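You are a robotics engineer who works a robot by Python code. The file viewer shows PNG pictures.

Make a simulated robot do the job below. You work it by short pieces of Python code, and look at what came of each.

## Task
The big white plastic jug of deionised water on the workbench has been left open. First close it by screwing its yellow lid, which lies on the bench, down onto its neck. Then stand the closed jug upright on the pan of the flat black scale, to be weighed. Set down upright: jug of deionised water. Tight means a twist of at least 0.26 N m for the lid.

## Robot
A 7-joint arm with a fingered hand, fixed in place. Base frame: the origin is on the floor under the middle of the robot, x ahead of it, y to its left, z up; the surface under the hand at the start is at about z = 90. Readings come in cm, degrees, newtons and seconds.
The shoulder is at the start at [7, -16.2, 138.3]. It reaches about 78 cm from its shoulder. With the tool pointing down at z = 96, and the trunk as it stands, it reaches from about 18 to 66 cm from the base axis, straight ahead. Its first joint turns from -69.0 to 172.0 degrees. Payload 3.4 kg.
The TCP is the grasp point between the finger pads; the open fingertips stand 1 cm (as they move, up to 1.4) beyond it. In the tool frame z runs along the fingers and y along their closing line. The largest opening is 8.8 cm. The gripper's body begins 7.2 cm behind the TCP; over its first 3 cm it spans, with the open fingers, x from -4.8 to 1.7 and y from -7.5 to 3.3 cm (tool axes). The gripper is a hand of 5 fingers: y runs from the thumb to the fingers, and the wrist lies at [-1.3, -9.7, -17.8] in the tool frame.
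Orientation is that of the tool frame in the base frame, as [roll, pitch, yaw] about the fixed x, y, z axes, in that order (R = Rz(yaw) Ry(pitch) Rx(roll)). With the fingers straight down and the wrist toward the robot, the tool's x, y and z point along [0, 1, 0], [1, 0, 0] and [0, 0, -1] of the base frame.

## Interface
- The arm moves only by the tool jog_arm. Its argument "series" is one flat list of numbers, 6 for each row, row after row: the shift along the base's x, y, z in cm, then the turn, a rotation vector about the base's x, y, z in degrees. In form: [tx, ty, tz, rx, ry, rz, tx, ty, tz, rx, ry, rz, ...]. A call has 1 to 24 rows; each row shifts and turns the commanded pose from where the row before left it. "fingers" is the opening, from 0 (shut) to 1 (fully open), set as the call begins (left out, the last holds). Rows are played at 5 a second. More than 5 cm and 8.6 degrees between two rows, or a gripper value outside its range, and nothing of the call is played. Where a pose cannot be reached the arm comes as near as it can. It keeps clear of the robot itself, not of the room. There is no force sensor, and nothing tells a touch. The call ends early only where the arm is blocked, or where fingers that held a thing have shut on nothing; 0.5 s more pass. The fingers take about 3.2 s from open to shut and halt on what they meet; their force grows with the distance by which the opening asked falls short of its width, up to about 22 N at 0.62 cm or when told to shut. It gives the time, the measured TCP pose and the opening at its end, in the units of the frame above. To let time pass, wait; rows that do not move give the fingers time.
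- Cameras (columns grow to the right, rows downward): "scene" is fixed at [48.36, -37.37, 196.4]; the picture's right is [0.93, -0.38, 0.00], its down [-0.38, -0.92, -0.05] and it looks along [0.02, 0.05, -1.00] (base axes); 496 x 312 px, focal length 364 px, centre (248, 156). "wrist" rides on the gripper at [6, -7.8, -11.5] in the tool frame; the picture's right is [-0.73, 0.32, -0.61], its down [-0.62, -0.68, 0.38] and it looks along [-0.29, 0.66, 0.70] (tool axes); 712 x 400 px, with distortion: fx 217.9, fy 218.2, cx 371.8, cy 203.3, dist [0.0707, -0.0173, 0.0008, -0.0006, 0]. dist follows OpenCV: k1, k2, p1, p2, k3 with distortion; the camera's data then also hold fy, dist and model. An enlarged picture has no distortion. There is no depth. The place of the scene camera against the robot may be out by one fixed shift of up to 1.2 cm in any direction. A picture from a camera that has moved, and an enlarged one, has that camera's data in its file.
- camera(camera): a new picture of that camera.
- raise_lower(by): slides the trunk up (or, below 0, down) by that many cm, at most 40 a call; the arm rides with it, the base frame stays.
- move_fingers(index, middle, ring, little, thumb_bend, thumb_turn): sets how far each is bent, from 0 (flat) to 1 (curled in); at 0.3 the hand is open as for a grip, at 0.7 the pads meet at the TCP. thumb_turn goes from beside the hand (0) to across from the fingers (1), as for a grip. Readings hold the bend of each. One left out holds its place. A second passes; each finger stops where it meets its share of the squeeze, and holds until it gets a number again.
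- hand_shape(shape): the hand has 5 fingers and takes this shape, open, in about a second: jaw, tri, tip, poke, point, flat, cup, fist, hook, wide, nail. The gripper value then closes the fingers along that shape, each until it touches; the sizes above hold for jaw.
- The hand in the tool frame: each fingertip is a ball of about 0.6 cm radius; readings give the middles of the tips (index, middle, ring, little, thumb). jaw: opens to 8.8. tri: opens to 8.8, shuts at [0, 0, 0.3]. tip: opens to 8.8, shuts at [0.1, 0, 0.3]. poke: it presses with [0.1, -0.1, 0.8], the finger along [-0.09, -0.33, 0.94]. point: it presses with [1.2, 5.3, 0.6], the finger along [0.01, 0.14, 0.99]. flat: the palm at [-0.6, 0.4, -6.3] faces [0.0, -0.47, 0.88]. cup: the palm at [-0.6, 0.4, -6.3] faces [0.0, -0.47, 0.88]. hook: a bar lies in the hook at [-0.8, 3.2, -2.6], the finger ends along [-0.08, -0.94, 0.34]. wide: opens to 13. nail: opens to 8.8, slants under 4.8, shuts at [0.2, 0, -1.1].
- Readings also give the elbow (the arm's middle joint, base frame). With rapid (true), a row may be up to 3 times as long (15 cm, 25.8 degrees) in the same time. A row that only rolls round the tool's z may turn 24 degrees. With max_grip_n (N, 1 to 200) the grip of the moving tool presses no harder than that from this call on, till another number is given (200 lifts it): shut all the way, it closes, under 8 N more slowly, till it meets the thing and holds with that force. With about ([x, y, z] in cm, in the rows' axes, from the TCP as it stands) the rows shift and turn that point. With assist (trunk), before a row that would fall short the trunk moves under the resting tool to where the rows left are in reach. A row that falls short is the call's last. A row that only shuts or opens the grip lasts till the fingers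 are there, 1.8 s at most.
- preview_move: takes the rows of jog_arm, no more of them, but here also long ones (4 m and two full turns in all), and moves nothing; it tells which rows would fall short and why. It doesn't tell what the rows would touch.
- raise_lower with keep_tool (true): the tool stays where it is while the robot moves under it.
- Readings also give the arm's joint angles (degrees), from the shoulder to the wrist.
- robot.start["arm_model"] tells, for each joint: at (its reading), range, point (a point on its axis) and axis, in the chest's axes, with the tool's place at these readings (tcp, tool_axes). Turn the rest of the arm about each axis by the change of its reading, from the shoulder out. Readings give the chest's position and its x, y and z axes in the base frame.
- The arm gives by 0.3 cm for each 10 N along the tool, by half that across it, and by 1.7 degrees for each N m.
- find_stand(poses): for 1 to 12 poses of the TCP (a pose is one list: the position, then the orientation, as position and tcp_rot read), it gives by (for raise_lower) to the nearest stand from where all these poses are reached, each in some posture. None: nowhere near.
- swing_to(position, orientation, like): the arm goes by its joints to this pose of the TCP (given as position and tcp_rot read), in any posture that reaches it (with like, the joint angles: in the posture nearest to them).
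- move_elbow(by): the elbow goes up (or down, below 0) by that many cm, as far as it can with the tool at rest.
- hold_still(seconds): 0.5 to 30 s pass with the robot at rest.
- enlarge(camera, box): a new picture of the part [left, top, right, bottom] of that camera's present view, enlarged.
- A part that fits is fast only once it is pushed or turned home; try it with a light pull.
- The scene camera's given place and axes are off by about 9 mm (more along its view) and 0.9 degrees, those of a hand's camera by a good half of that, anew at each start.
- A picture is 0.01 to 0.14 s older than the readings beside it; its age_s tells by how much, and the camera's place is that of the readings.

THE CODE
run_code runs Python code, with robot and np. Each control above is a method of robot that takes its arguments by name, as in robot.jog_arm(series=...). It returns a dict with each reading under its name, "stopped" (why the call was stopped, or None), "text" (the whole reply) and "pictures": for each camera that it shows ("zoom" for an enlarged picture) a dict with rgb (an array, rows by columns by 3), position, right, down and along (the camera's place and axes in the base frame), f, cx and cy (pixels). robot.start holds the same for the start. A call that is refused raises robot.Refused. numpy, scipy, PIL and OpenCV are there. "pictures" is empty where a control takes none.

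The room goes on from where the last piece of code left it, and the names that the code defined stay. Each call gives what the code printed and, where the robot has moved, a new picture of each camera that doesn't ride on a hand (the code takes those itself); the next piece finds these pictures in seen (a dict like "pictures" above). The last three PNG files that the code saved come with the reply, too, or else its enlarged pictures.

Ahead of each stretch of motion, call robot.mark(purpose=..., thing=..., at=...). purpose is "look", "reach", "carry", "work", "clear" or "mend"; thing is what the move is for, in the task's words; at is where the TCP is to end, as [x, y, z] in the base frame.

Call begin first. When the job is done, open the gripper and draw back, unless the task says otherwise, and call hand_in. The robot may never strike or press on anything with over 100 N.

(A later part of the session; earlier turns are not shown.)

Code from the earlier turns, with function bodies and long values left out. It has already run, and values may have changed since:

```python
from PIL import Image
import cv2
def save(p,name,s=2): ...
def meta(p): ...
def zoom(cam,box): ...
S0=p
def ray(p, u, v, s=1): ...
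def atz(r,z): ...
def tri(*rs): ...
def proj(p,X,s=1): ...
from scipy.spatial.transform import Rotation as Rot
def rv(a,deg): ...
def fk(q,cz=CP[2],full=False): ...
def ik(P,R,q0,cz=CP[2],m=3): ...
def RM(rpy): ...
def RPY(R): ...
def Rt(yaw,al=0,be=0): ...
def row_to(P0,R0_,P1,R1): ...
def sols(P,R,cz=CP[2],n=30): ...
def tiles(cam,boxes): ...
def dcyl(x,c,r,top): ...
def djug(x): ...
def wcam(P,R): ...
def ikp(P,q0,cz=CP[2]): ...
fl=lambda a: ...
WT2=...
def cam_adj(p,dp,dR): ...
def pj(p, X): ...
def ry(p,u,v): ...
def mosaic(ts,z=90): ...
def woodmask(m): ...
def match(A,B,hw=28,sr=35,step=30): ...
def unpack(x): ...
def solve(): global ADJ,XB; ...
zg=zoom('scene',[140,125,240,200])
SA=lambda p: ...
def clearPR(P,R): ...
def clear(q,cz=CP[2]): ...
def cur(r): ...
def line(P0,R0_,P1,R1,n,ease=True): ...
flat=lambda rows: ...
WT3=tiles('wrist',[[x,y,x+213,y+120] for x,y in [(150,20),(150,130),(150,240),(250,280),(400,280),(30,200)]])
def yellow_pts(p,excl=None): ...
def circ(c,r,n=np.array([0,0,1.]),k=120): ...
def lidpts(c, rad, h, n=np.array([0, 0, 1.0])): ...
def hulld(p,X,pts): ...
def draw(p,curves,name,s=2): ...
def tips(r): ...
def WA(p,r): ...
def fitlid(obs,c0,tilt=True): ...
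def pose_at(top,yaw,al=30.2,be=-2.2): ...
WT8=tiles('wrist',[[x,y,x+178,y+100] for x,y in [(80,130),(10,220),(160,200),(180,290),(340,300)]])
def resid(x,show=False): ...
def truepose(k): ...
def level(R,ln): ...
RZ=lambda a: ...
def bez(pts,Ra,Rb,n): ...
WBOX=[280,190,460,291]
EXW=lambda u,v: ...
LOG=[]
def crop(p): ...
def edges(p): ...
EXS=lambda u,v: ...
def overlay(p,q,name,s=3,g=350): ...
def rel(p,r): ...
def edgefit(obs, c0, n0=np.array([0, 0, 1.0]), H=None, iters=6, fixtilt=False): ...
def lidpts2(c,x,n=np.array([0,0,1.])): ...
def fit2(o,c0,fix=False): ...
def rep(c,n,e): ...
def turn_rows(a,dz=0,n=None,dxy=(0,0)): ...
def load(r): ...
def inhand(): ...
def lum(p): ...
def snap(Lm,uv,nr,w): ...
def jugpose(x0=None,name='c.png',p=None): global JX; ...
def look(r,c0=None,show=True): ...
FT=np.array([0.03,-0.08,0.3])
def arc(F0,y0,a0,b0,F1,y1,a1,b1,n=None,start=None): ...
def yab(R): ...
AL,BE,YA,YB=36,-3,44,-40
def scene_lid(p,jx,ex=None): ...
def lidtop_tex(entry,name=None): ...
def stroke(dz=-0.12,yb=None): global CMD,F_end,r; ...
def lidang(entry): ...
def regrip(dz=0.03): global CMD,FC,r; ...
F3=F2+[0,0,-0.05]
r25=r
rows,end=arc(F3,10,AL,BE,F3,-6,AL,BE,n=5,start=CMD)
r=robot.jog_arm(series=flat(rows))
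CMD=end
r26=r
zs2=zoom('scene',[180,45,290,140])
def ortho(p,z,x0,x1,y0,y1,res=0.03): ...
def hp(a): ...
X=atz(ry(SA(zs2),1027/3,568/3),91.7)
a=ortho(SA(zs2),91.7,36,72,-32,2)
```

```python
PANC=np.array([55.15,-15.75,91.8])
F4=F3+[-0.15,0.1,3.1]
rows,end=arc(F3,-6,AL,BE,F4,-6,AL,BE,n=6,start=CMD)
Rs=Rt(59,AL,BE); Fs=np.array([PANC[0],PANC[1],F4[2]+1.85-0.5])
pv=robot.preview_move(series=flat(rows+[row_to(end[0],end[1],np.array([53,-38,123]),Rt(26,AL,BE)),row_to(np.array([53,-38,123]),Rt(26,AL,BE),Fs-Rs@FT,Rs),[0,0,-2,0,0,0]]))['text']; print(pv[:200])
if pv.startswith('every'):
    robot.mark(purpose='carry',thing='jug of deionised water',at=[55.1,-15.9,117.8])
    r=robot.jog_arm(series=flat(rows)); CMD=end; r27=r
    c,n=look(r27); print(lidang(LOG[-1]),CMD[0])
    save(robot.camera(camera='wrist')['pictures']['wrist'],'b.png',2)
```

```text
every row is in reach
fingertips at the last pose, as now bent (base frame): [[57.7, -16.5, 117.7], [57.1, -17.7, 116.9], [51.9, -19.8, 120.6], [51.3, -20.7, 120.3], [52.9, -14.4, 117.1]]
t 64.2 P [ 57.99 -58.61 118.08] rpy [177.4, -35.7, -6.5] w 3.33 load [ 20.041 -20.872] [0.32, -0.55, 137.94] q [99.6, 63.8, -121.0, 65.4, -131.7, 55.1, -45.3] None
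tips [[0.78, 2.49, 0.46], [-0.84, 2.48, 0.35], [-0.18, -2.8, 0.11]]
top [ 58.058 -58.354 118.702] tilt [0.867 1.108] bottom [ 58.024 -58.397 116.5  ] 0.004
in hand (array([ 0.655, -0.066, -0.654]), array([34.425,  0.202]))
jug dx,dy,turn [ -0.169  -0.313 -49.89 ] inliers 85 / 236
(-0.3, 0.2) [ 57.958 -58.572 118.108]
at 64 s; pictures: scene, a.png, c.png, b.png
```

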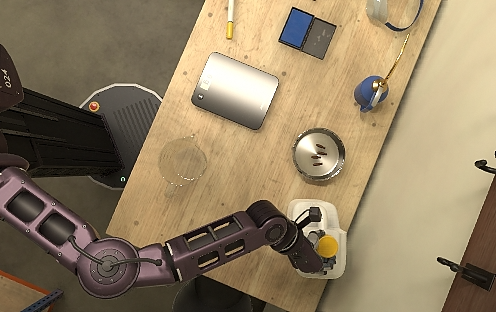

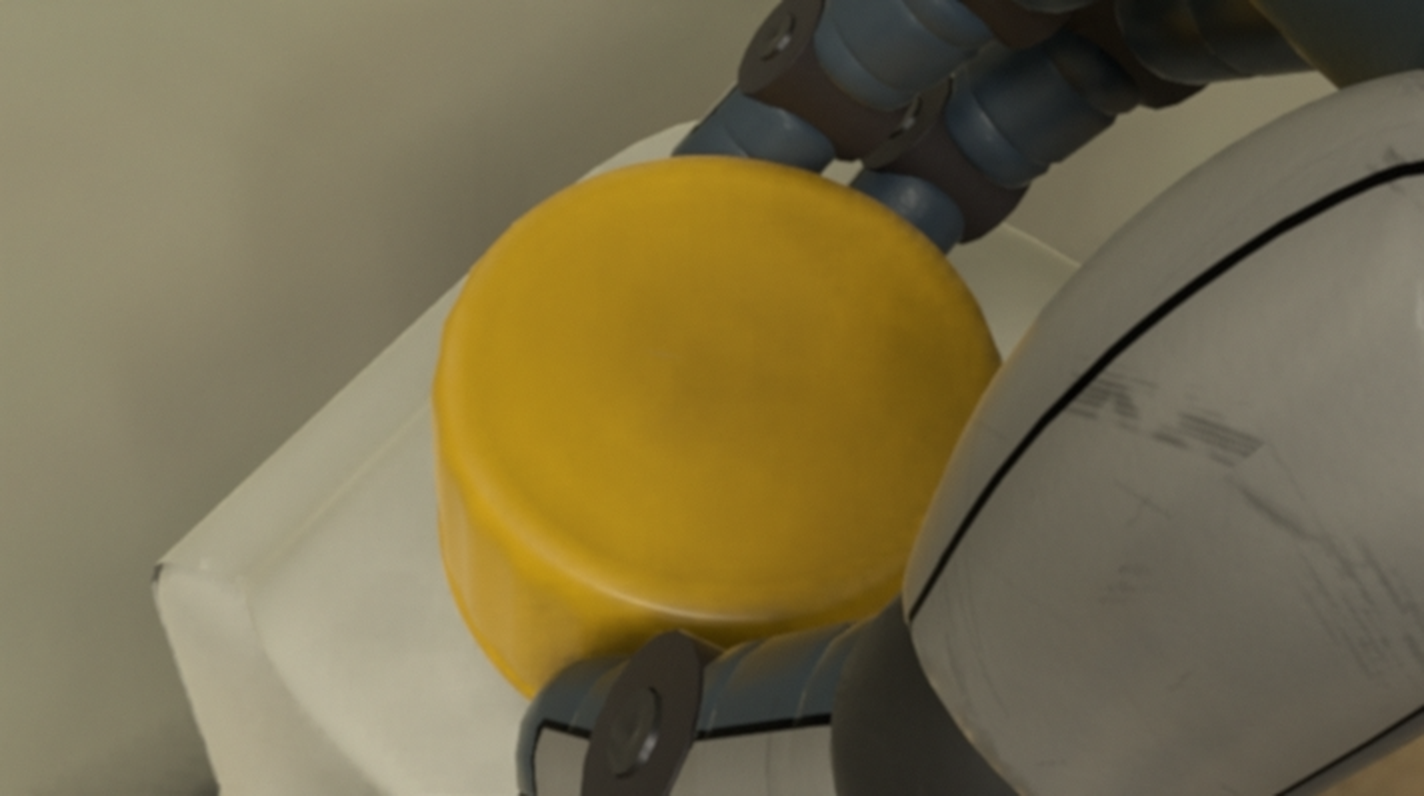

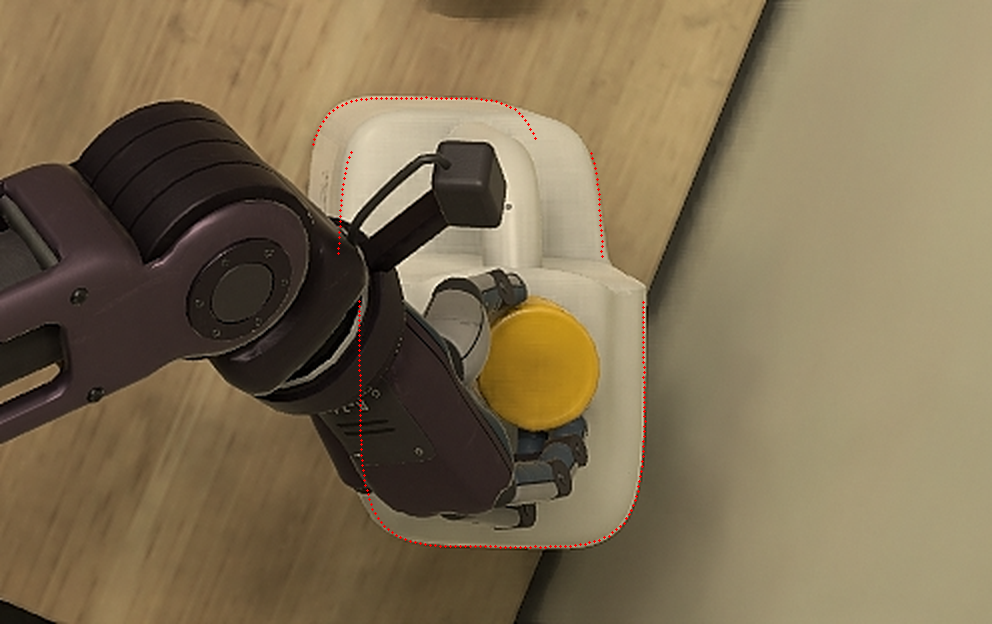

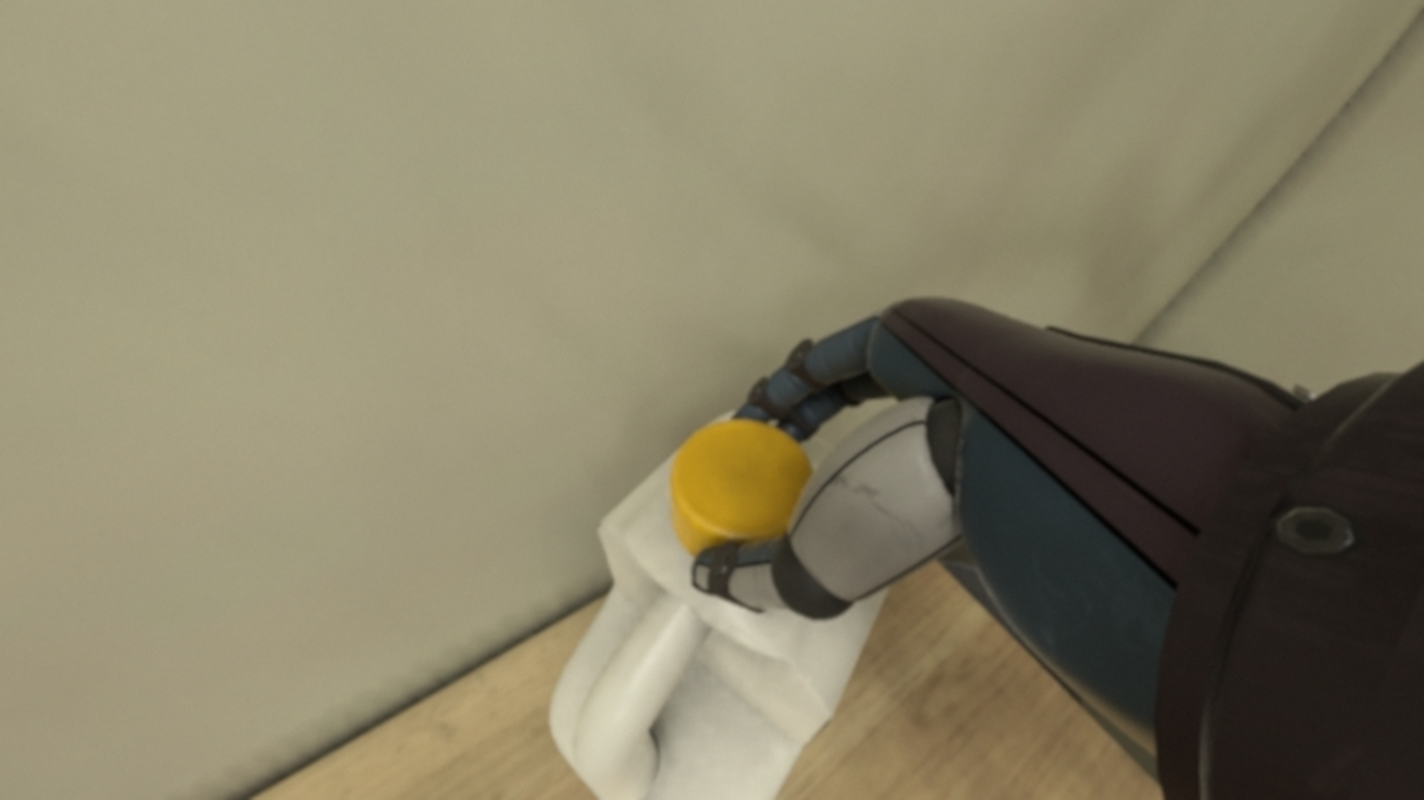

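```python
h0=inhand()
r=robot.hold_still(seconds=1.0); print(r['position'],r['tcp_rot'],load(r),r['gripper_width'],r['fingertips']); print(h0,inhand())
c,n=look(r,show=False)
```

```text
[57.96, -58.64, 118.12] [177.4, -35.7, -6.5] [ 18.041 -19.863] 3.3 [[0.78, 2.49, 0.46], [-0.84, 2.48, 0.35], [-2.2, -0.35, -5.41], [-3.08, -0.47, -5.87], [-0.18, -2.8, 0.11]]
(array([ 0.658, -0.064, -0.657]), array([34.486,  0.395])) (array([ 0.669, -0.052, -0.645]), array([35.011,  0.633]))
t 65.2 P [ 57.96 -58.64 118.12] rpy [177.4, -35.7, -6.5] w 3.3 load [ 18.041 -19.863] [0.29, -0.53, 137.94] q [99.6, 63.8, -121.0, 65.3, -131.6, 55.0, -45.5] None
tips [[0.78, 2.49, 0.46], [-0.84, 2.48, 0.35], [-0.18, -2.8, 0.11]]
top [ 58.048 -58.389 118.739] tilt [1.611 0.698] bottom [ 57.986 -58.416 116.537] 0.004
in hand (array([ 0.669, -0.054, -0.648]), array([34.975,  0.649]))
jug dx,dy,turn [ -0.324  -0.256 -49.203] inliers 78 / 236
at 65 s; pictures: scene, 447_zoom.png, 448_zoom.png, 449_zoom.png
```

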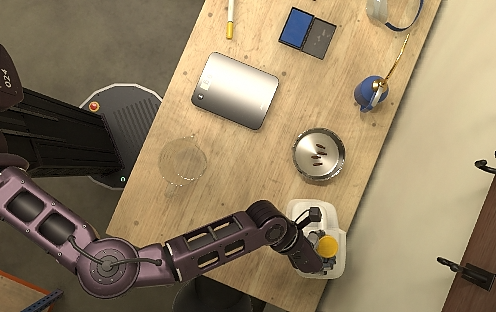

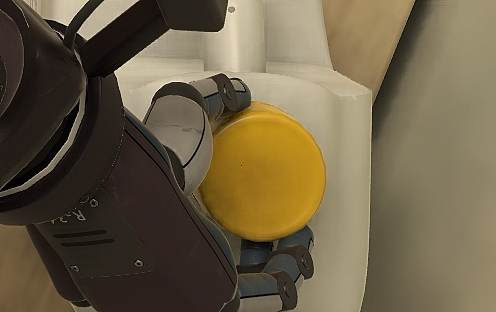

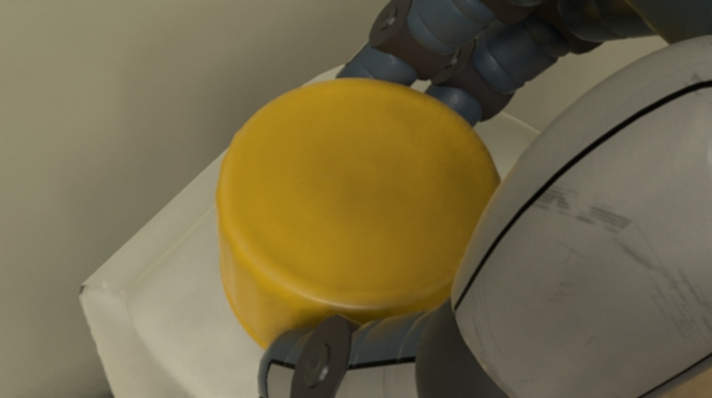

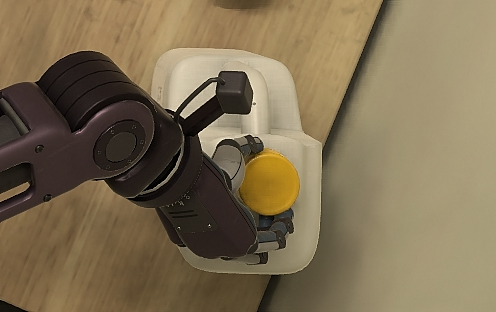

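```python
Rs=Rt(60.5,AL,BE); Fs=np.array([PANC[0]-0.1,PANC[1]+0.4,F4[2]-1.7+1.85+1.5])
Ps=Fs-Rs@FT
rows,poses=bez([CMD[0],[49.5,-51,121.5],[50,-27,121.5],Ps],CMD[1],Rs,24)
# softer start and stop
from math import comb
def bez2(pts,Ra,Rb,n):
    pts=np.array(pts,float); t=np.linspace(0,1,n+1); t=0.1*t+0.9*(0.5-0.5*np.cos(np.pi*t)); k=len(pts)-1
    X=sum(np.outer(comb(k,i)*t**i*(1-t)**(k-i),pts[i]) for i in range(k+1)); w=np.degrees(Rot.from_matrix(Rb@Ra.T).as_rotvec())
    return [fl(np.r_[X[i+1]-X[i],w*(t[i+1]-t[i])]) for i in range(n)],[(X[i],Rot.from_rotvec(np.radians(w*t[i])).as_matrix()@Ra) for i in range(n+1)]
rows,poses=bez2([CMD[0],[49.5,-51,121.5],[50,-27,121.5],Ps],CMD[1],Rs,24)
pc=atz(ry(SA(S0),957.5/3,463.5/3),94.5); pr=np.linalg.norm(atz(ry(SA(S0),877/3,463/3),94.5)-pc); print('steel pan',pc,pr)
def dfoot(x,c,az):
    d=(np.r_[x,0]-np.r_[c,0])@RZ(az); a=np.abs(d[:2])-[8.45-2.3,5.9-2.3]; return np.linalg.norm(np.maximum(a,0))-2.3
cl=[]
for P,R in poses:
    az=68.3+RPY(R)[2]+6; F=P+R@FT
    cl.append([dfoot(pc[:2],F[:2],az)-pr,min(dfoot([33.85,-28.95],F[:2],az)-6.2,dfoot([38.7,-23.9],F[:2],az)),F[2]-F4[2]+91.65,F[1]])
cl=np.array(cl); print(cl[::2]); print(np.abs(np.array(rows)).max(0))
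pv=robot.preview_move(series=flat(rows))['text']; print(pv[:100])
if pv.startswith('every') and cl[:,:2].min()>2:
    robot.mark(purpose='carry',thing='jug of deionised water',at=[55.0,-15.5,118.0])
    r=robot.jog_arm(series=flat(rows)); CMD=[Ps,Rs]; r28=r
    print(r['text'],load(r),inhand())
    save(robot.camera(camera='wrist')['pictures']['wrist'],'a.png',2)
    zs28=zoom('scene',[165,30,305,140]); save(zs28,'b.png',3)
```

```text
steel pan [ 68.77  -40.651  94.5  ] 7.496738537064742
[[  4.585  23.875  91.65  -58.53 ]
 [  4.187  22.941  91.885 -57.959]
 [  3.321  20.799  92.374 -56.484]
 [  2.311  17.515  93.002 -53.831]
 [  2.065  13.32   93.628 -49.812]
 [  3.409   8.793  94.123 -44.516]
 [  2.984   5.111  94.4   -38.366]
 [  2.545   3.901  94.438 -32.039]
 [  5.149   5.303  94.273 -26.254]
 [  8.669   7.292  93.985 -21.558]
 [ 10.761   9.506  93.67  -18.206]
 [ 11.709  11.049  93.421 -16.184]
 [ 12.138  11.726  93.3   -15.35 ]]
[0.789 3.177 0.323 0.    0.    4.183]
every row is in reach
fingertips at the last pose, as now bent (base frame): [[57.6, -16.1, 119.9], 
t: 70.6
position: [55.1, -15.62, 119.72]
tcp_rot: [177.0, -35.9, 60.3]
gripper_width: 3.25
shape: tri
bend: [0.53, 0.53, 1.0, 1.0, 0.6, 1.0]
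fingertips: [[0.8, 2.34, 0.34], [-0.84, 2.48, 0.35], [-2.2, -0.35, -5.41], [-3.08, -0.47, -5.87], [-0.18, -2.8, 0.11]]
joint angles: [100.4, 56.6, -115.0, 120.2, -148.0, 54.5, -48.1]
elbow: [25.78, -40.46, 140.88]
joints allow a turn about the tool's z of: [360.0, -140.0]
trunk travel left (down, up): [-86.9, 7.1]
chest position: [0.41, -0.38, 138.62]
chest axes: [[1.0, 0.0, -0.0024], [0.0, 1.0, 0.0025], [0.0024, -0.0025, 1.0]] [17.236 -5.717] (array([ 0.642, -0.055, -0.631]), array([35.214,  1.258]))
at 71 s; pictures: scene, a.png, b.png
```

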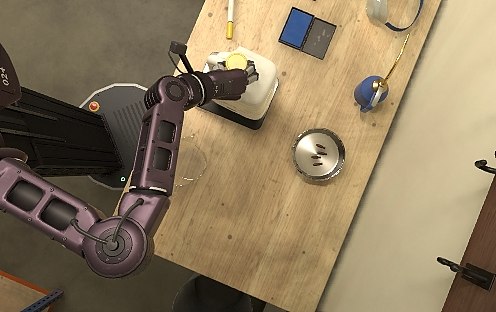

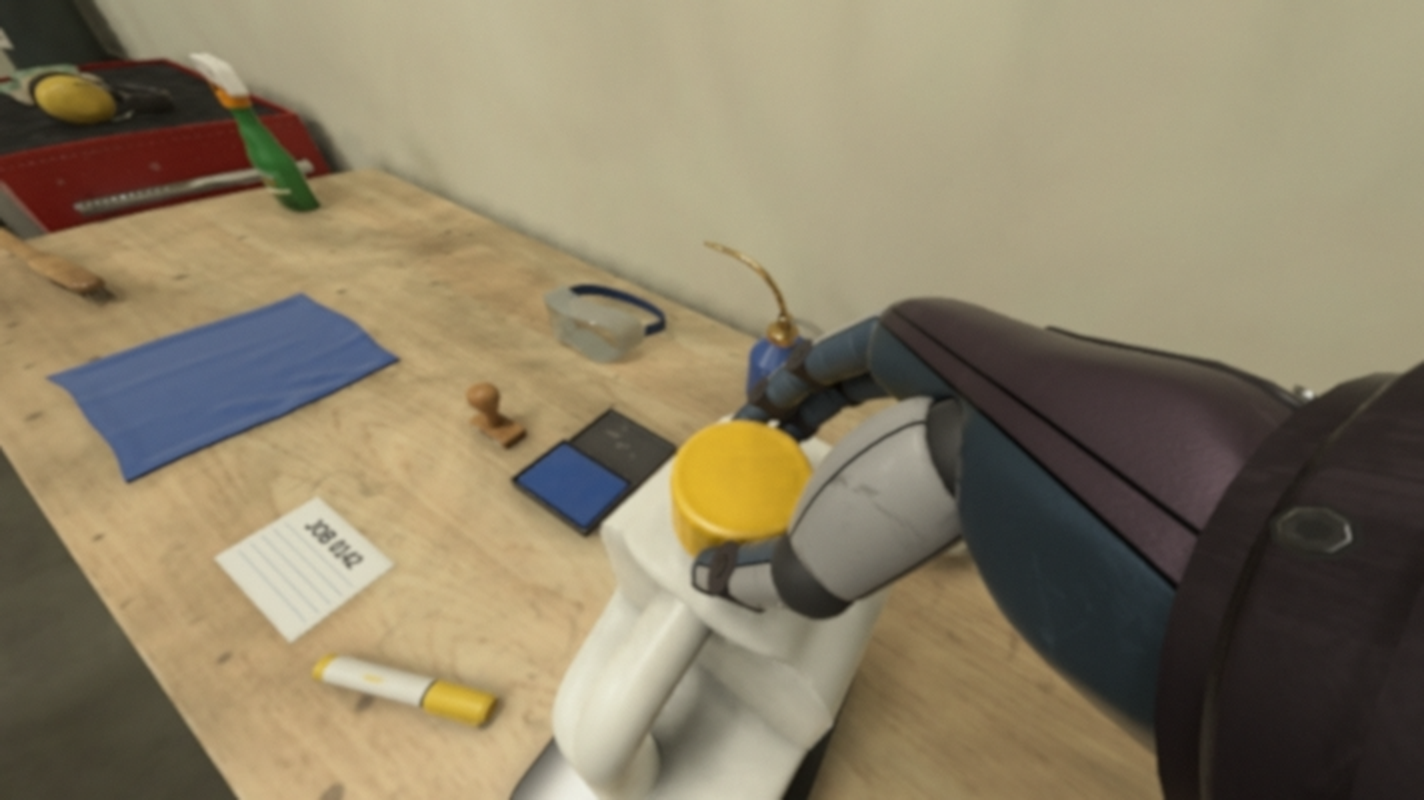

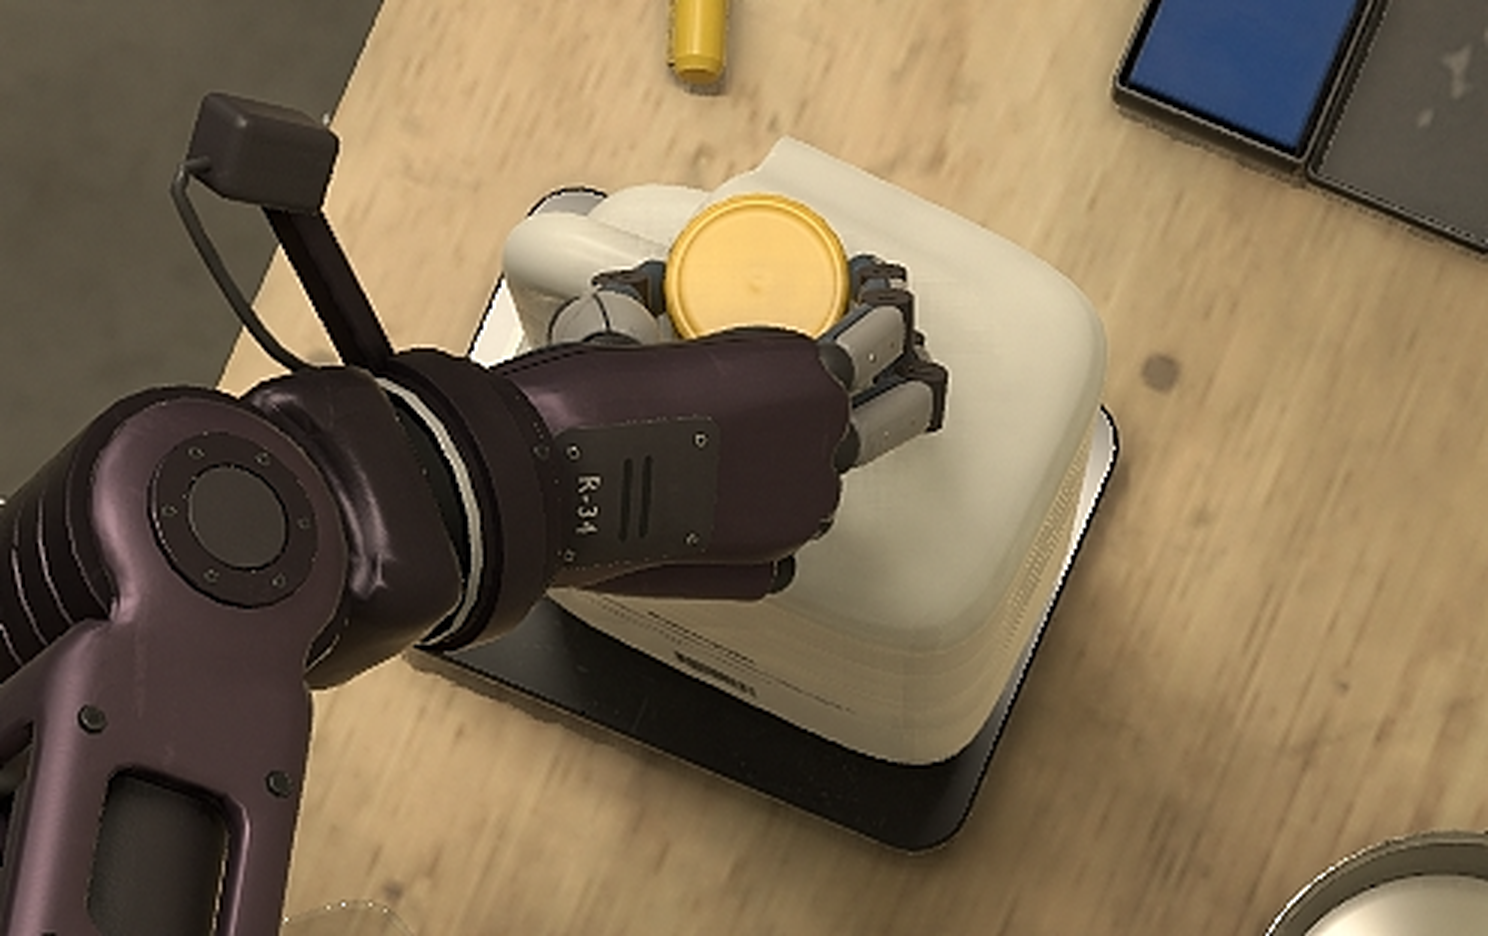

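```python
uv_=lambda X:np.array([(X[0]-X[1])/2**.5,(X[0]+X[1])/2**.5])
P,R=cur(r28); zw_=zoom('wrist',WBOX); c0=P+R@np.array([.64,-.05,-.63])
c,n,e=fit2(edgefit([(WA(zw_,r28),EXW)],c0),c0); rep(c,n,e); zb=c[2]-27.03; print('base',c-27.03*n,uv_(c-27.03*n),'lid uv',uv_(c),'want',uv_(PANC))
for q in [(1070,540),(1040,615),(1005,690),(700,683),(800,730),(600,630)]: print(q,uv_(atz(ry(SA(zs28),q[0]/3,q[1]/3),zb+0.8)))
```

```text
top [ 55.226 -15.425 120.559] tilt [-0.325  1.749] bottom [ 55.238 -15.493 118.357] 0.004
base [ 55.379 -16.25   93.542] [50.65  27.668] lid uv [49.958 28.143] want [50.134 27.86 ]
(1070, 540) [58.938 30.844]
(1040, 615) [58.984 28.149]
(1005, 690) [58.878 25.396]
(700, 683) [49.481 21.709]
(800, 730) [53.14  21.547]
(600, 630) [45.74  22.055]
at 71 s; pictures: 457_zoom.png
```

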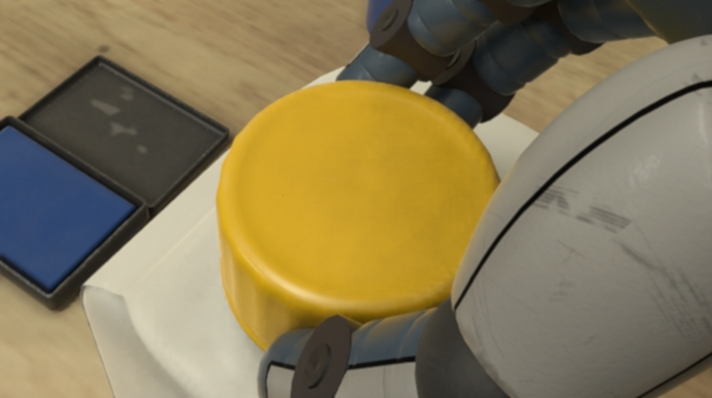

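```python
dzs=[-0.25,-0.45,-0.4,-0.3,-0.2,-0.2,-0.2,-0.15]; ws=[.2,.35,.3,.15,0,-.15,-.2,-.15]
rows=[[-0.25*w_,0.52*w_,dz,0,0,0] for dz,w_ in zip(dzs,ws)]
robot.mark(purpose='carry',thing='jug of deionised water',at=[54.9,-15.3,117.6])
r=robot.jog_arm(series=flat(rows)); r29=r; CMD[0]=CMD[0]+np.sum(rows,0)[:3]
print(r['text'],load(r),inhand())
P,R=cur(r); zw_=zoom('wrist',WBOX); c0=P+R@np.array([.8,-.05,-.7])
c,n,e=fit2(edgefit([(WA(zw_,r),EXW)],c0),c0); rep(c,n,e); print('base',c-27.03*n,uv_(c-27.03*n))
save(robot.camera(camera='wrist')['pictures']['wrist'],'a.png',2)
zs29=zoom('scene',[165,30,305,140]); save(zs29,'b.png',3)
```

```text
t: 72.6
position: [54.86, -15.35, 117.91]
tcp_rot: [177.1, -35.9, 60.4]
gripper_width: 3.28
shape: tri
bend: [0.52, 0.52, 1.0, 1.0, 0.55, 1.0]
fingertips: [[0.77, 2.53, 0.35], [-0.84, 2.48, 0.35], [-2.2, -0.35, -5.41], [-3.08, -0.47, -5.87], [-0.1, -2.67, 0.19]]
joint angles: [96.9, 55.9, -114.8, 119.5, -151.9, 54.2, -45.8]
elbow: [26.42, -40.36, 139.51]
joints allow a turn about the tool's z of: [360.0, -140.0]
trunk travel left (down, up): [-86.9, 7.1]
chest position: [0.24, -0.27, 138.66]
chest axes: [[1.0, 0.0001, -0.0015], [-0.0001, 1.0, 0.0019], [0.0015, -0.0019, 1.0]] [8.159 0.188] (array([ 0.743, -0.005, -0.71 ]), array([34.372,  1.31 ]))
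top [ 54.982 -15.178 118.734] tilt [-0.048  0.563] bottom [ 54.984 -15.2   116.531] 0.004
base [ 55.005 -15.443  91.705] [49.815 27.974]
at 73 s; pictures: scene, a.png, b.png
```

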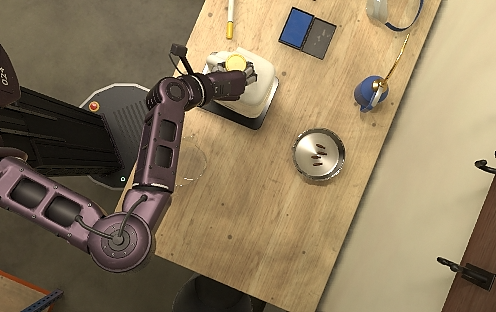

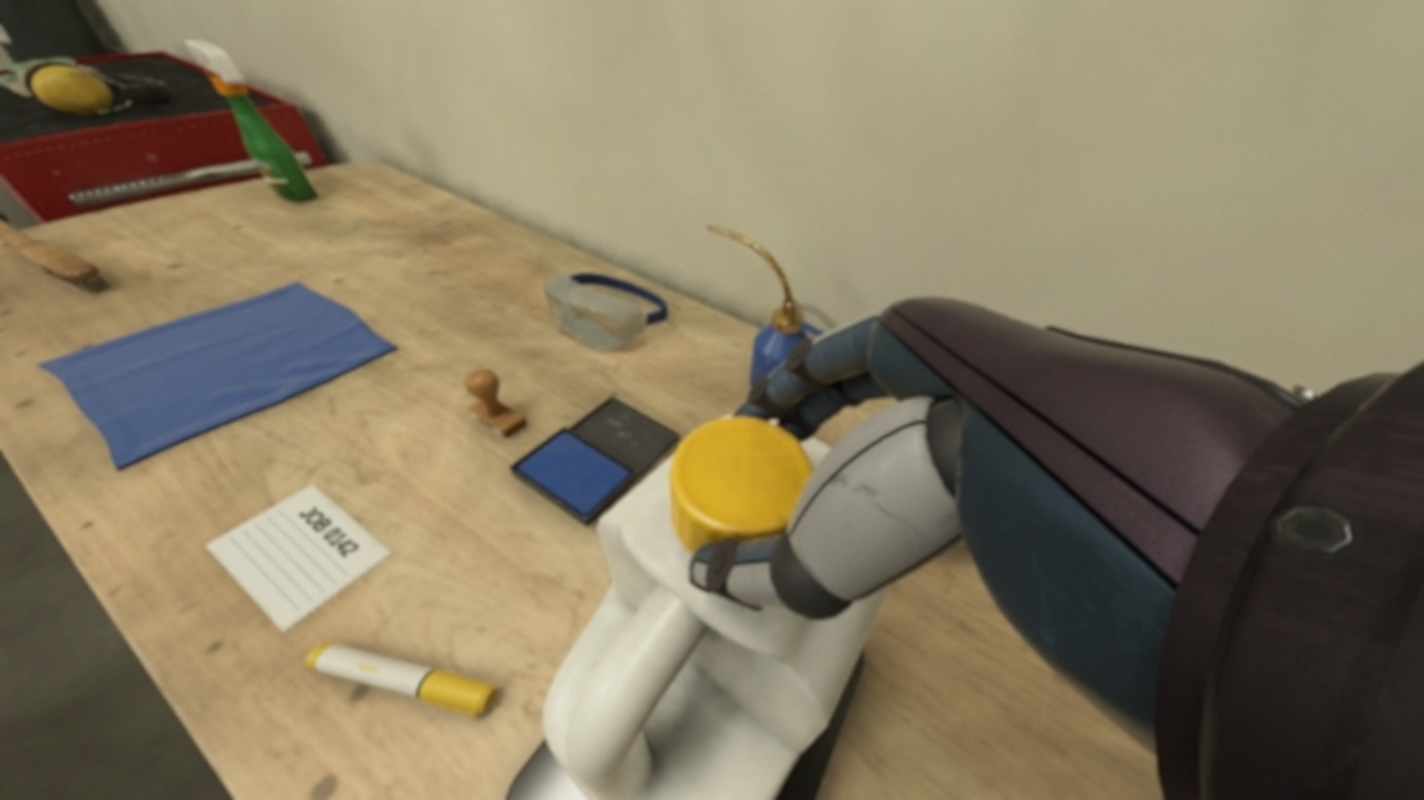

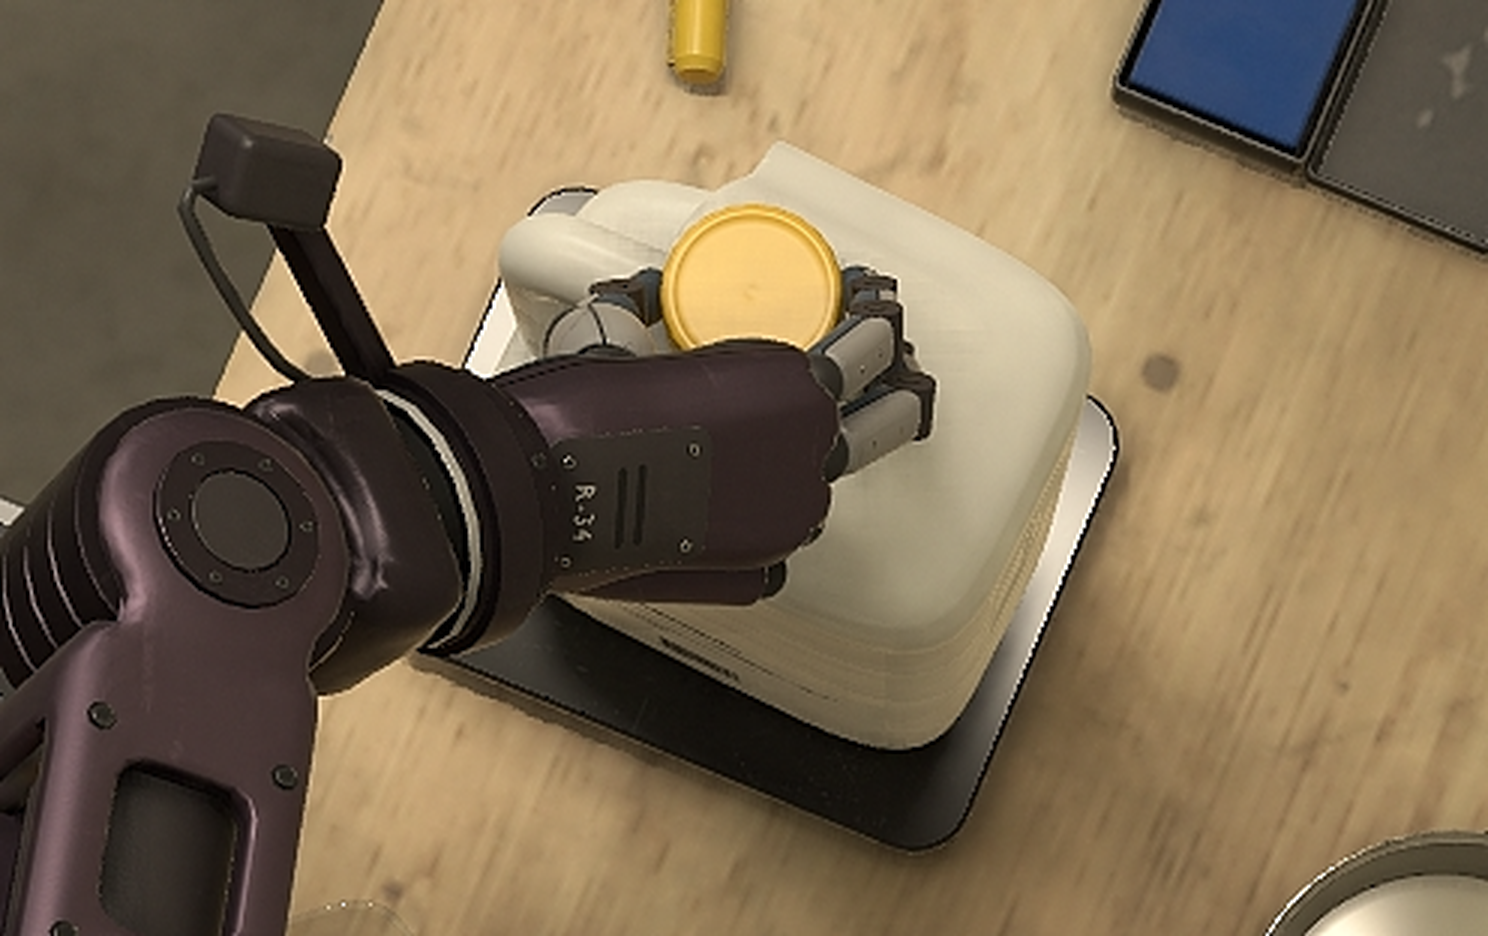

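```python
r=robot.jog_arm(series=[0.05,-0.08,-0.15,0,0,0,0.03,-0.05,-0.1,0,0,0]); CMD[0]=CMD[0]+[0.08,-0.13,-0.25]; print(load(r),inhand())
Pe=np.array([49,-31,129.]); Re=Rt(52,30,BE)
rows,poses=bez2([CMD[0],CMD[0]+[-0.5,-1,6],CMD[0]+[-2.5,-6,10],Pe],CMD[1],Re,10)
pv=robot.preview_move(series=flat(rows))['text']; print(pv[:100])
if pv.startswith('every'):
    robot.mark(purpose='clear',thing='jug of deionised water',at=fl(Pe))
    r=robot.jog_arm(series=flat([[0]*6]+rows),fingers=1.0); r30=r; print(r['text'])
    save(robot.camera(camera='wrist')['pictures']['wrist'],'a.png',2)
    zs30=zoom('scene',[165,30,305,140]); save(zs30,'b.png',3)
    S1=robot.camera(camera='scene')['pictures']['scene']; overlay(S0,S1,'c.png',3,200)
```

```text
[2.158 6.243] (array([ 0.82 ,  0.01 , -0.728]), array([34.312,  1.796]))
every row is in reach
fingertips at the last pose, as now bent (base frame): [[51.5, -31.9, 129.1], 
t: 77.5
position: [49.04, -30.91, 128.92]
tcp_rot: [176.9, -29.9, 52.0]
gripper_width: 8.17
shape: tri
bend: [0.3, 0.3, 0.95, 0.96, 0.35, 0.97]
fingertips: [[0.73, 4.97, 0.2], [-0.7, 4.96, 0.33], [-2.06, -0.6, -4.7], [-3.14, -0.73, -5.18], [-0.03, -5.01, 0.08]]
joint angles: [124.0, 82.8, -115.6, 124.1, -120.7, 63.5, -82.4]
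elbow: [12.88, -46.29, 140.85]
joints allow a turn about the tool's z of: [80.0, -50.0]
trunk travel left (down, up): [-86.9, 7.1]
chest position: [-0.0, -0.43, 138.3]
chest axes: [[1.0, 0.0, -0.0003], [0.0, 1.0, 0.0023], [0.0003, -0.0023, 1.0]]
at 79 s; pictures: scene, a.png, b.png, c.png
```

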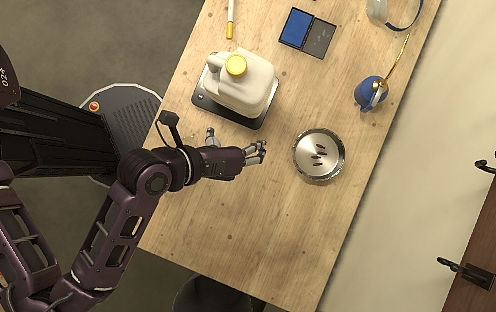

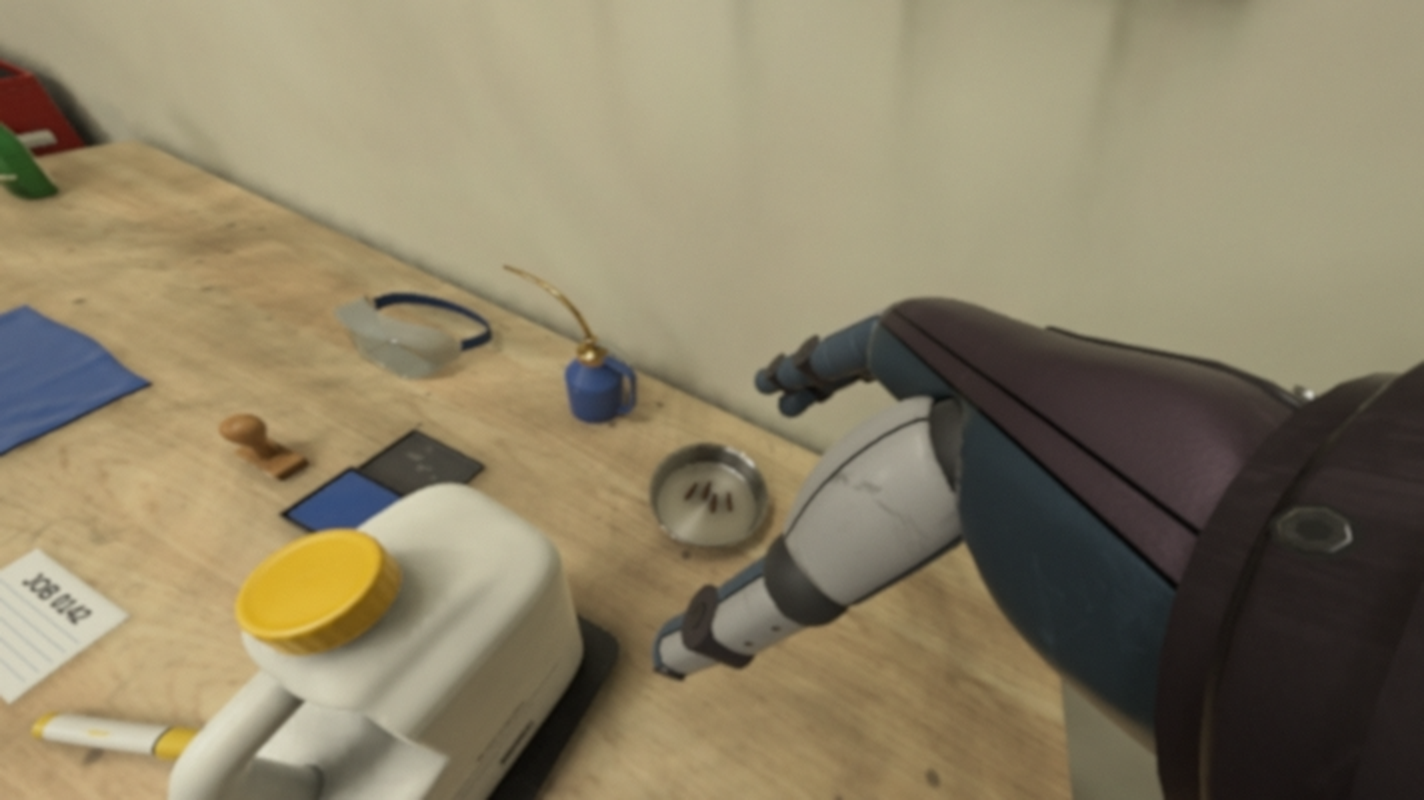

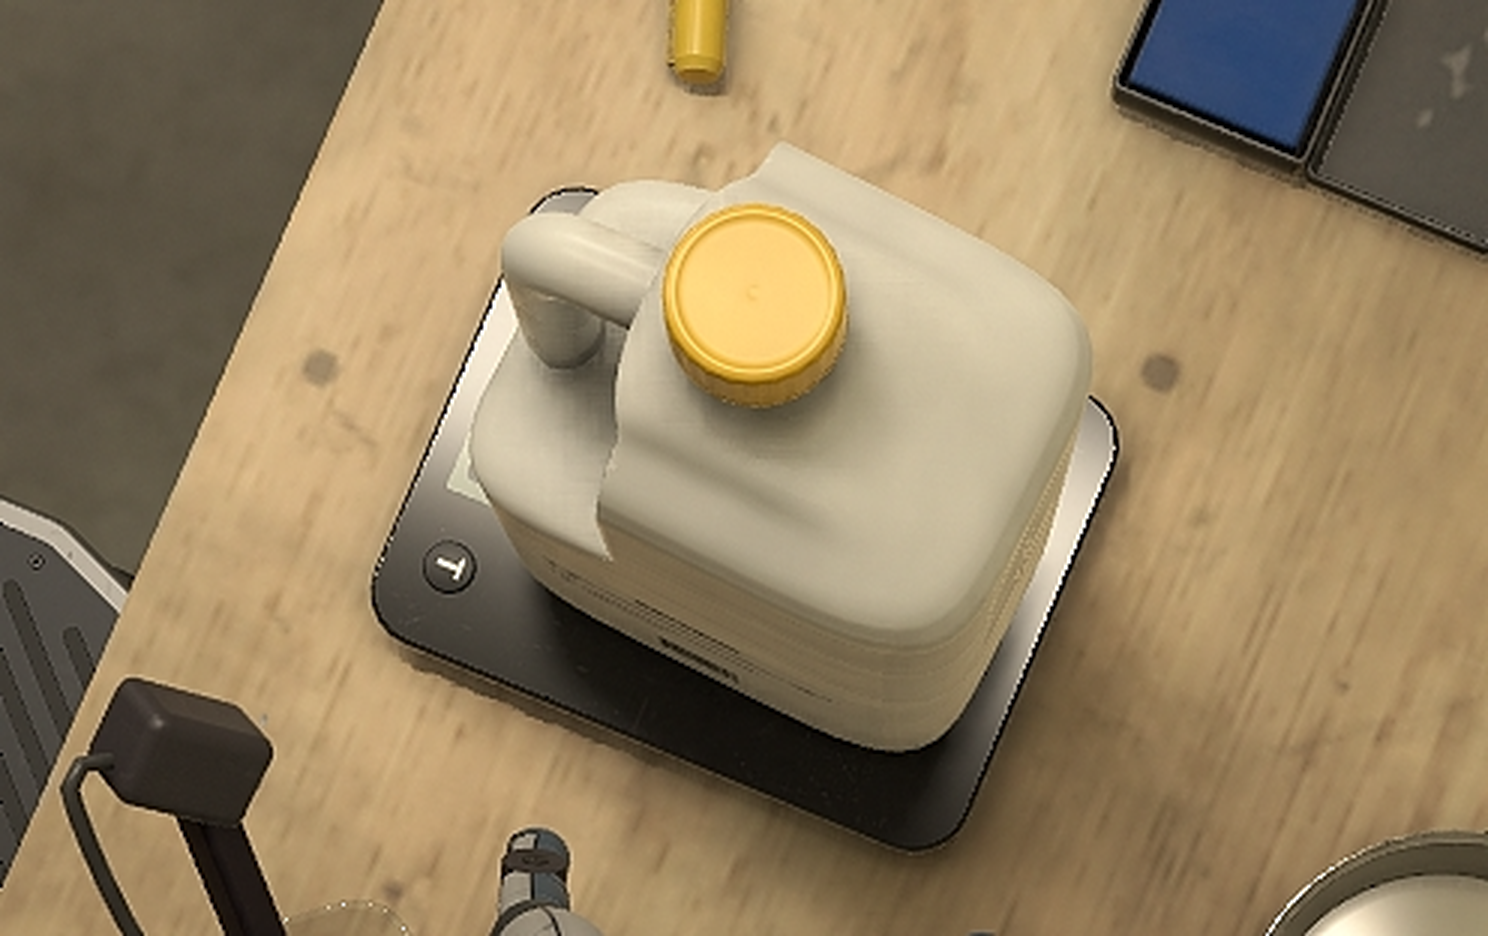

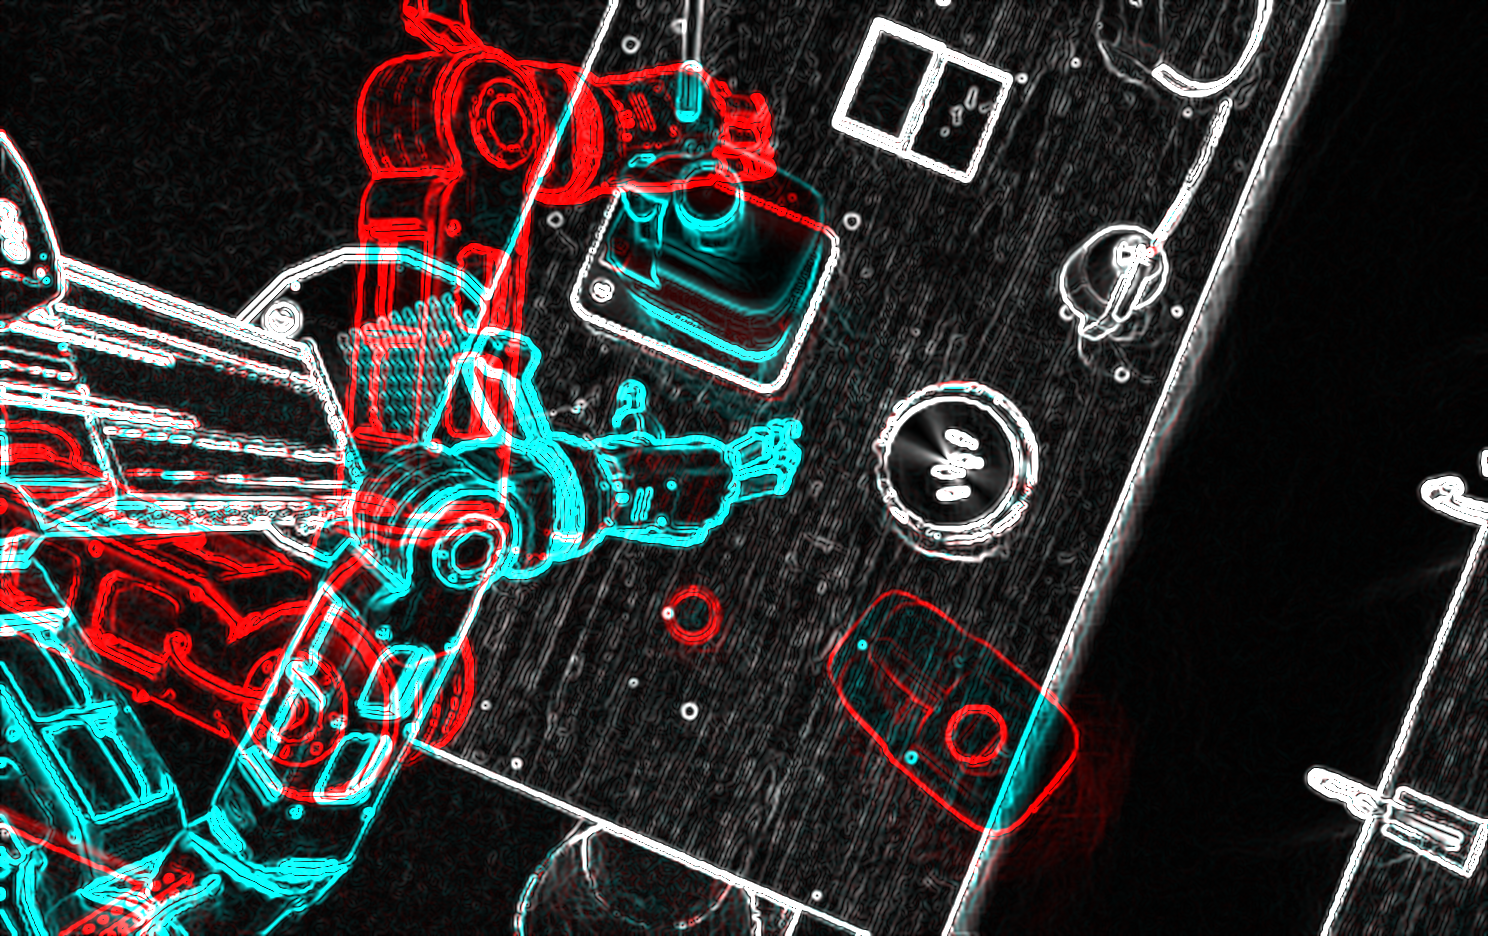

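```python
zf=zoom('wrist',[90,255,230,334]); save(zf,'a.png',2)
zfs=zoom('scene',[195,40,279,93])
c0=np.array([55.05,-15.3,118.8])
o=edgefit([(WA(zf,r30),None)],c0); c,n,e=fit2(o,c0); rep(c,n,e)
ent=(r30,zf,zfs,c,n); print('scratch',lidang(ent)); Image.fromarray(lidtop_tex(ent)).save('b.png')
a=atz(ry(SA(zs30),560/3,340/3),105.3); print('jug axis',np.degrees(np.arctan2(*(a-c)[[1,0]])))
p1,p2=[atz(ry(SA(zs30),u/3,v/3),92.6) for u,v in((1050,545),(985,675))]; print('axis by base edge',np.degrees(np.arctan2(*(p1-p2)[[1,0]]))+90,'(scratch expected at axis-67)')
overlay(zg,zoom('scene',[140,125,240,200]),'c.png',2,500)
```

```text
top [ 54.854 -15.192 118.728] tilt [0.479 0.53 ] bottom [ 54.836 -15.213 116.526] 0.007
scratch (68.8, 63.3)
jug axis 134.83074285744442
axis by base edge 131.26454183297727 (scratch expected at axis-67)
at 82 s; pictures: a.png, b.png, c.png
```

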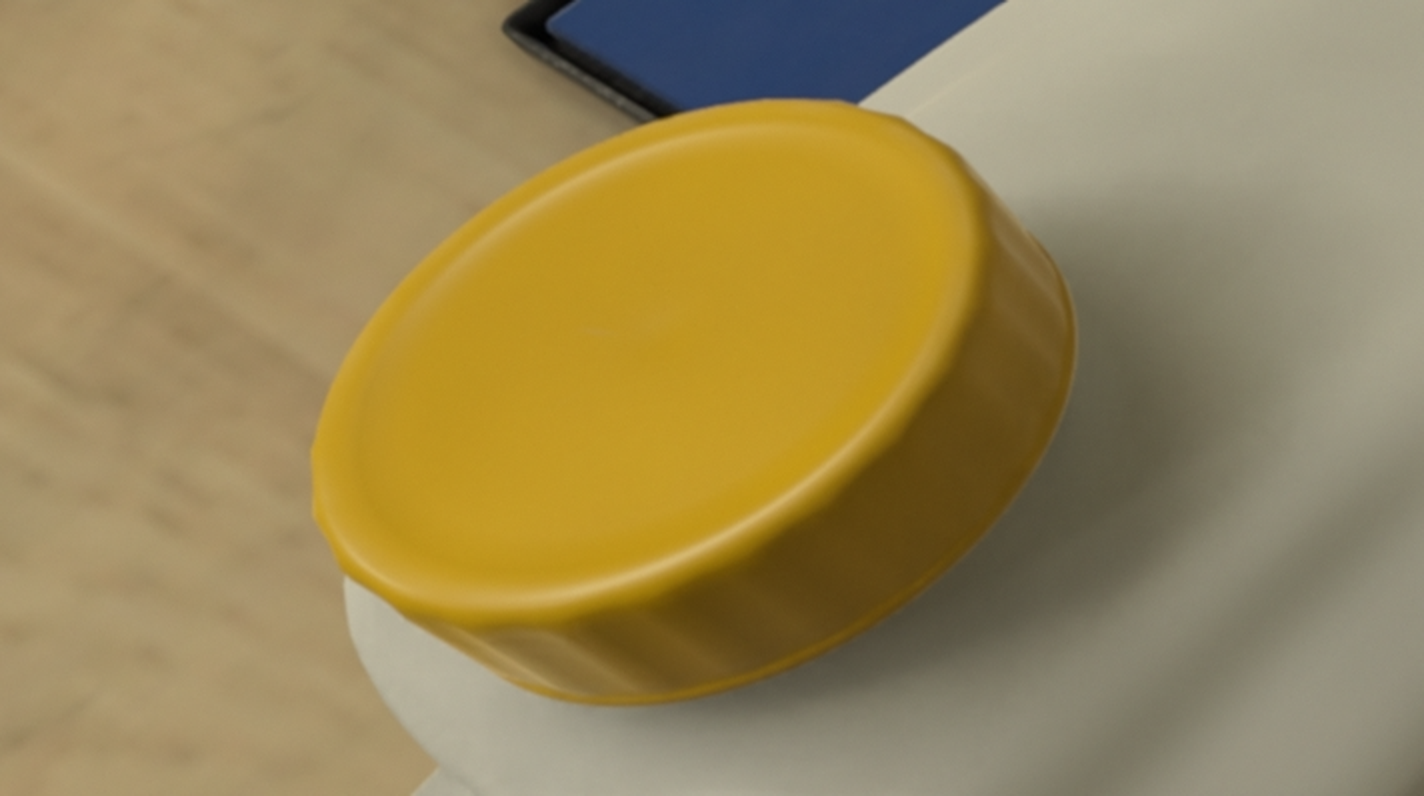

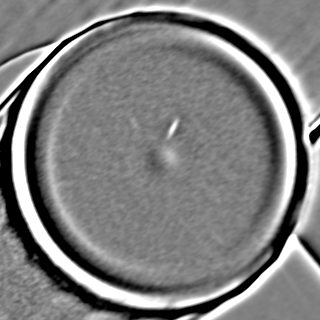

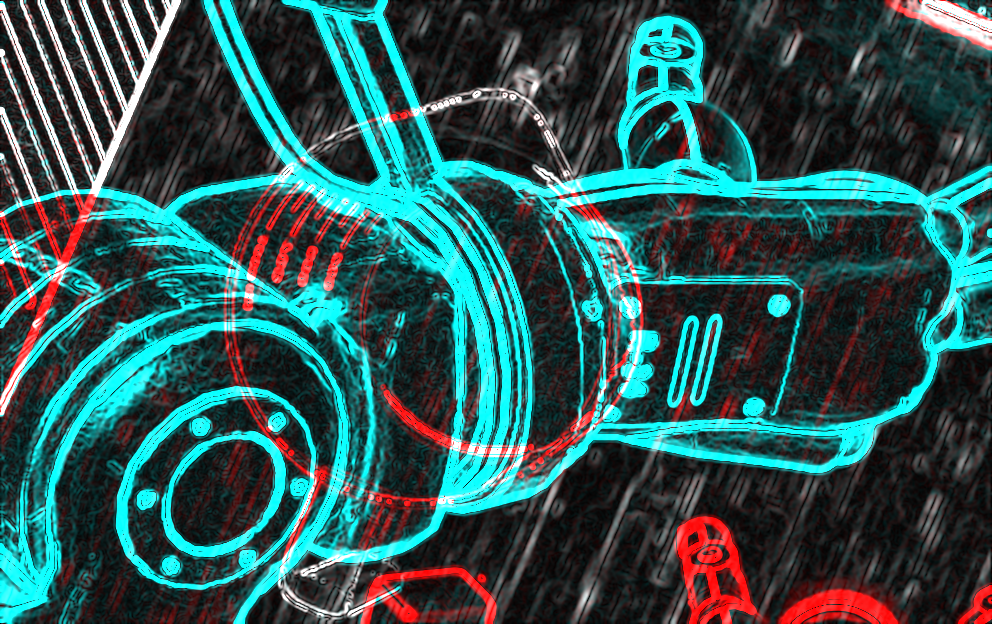

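Request:
hand_in()

```text
Handed in.
```

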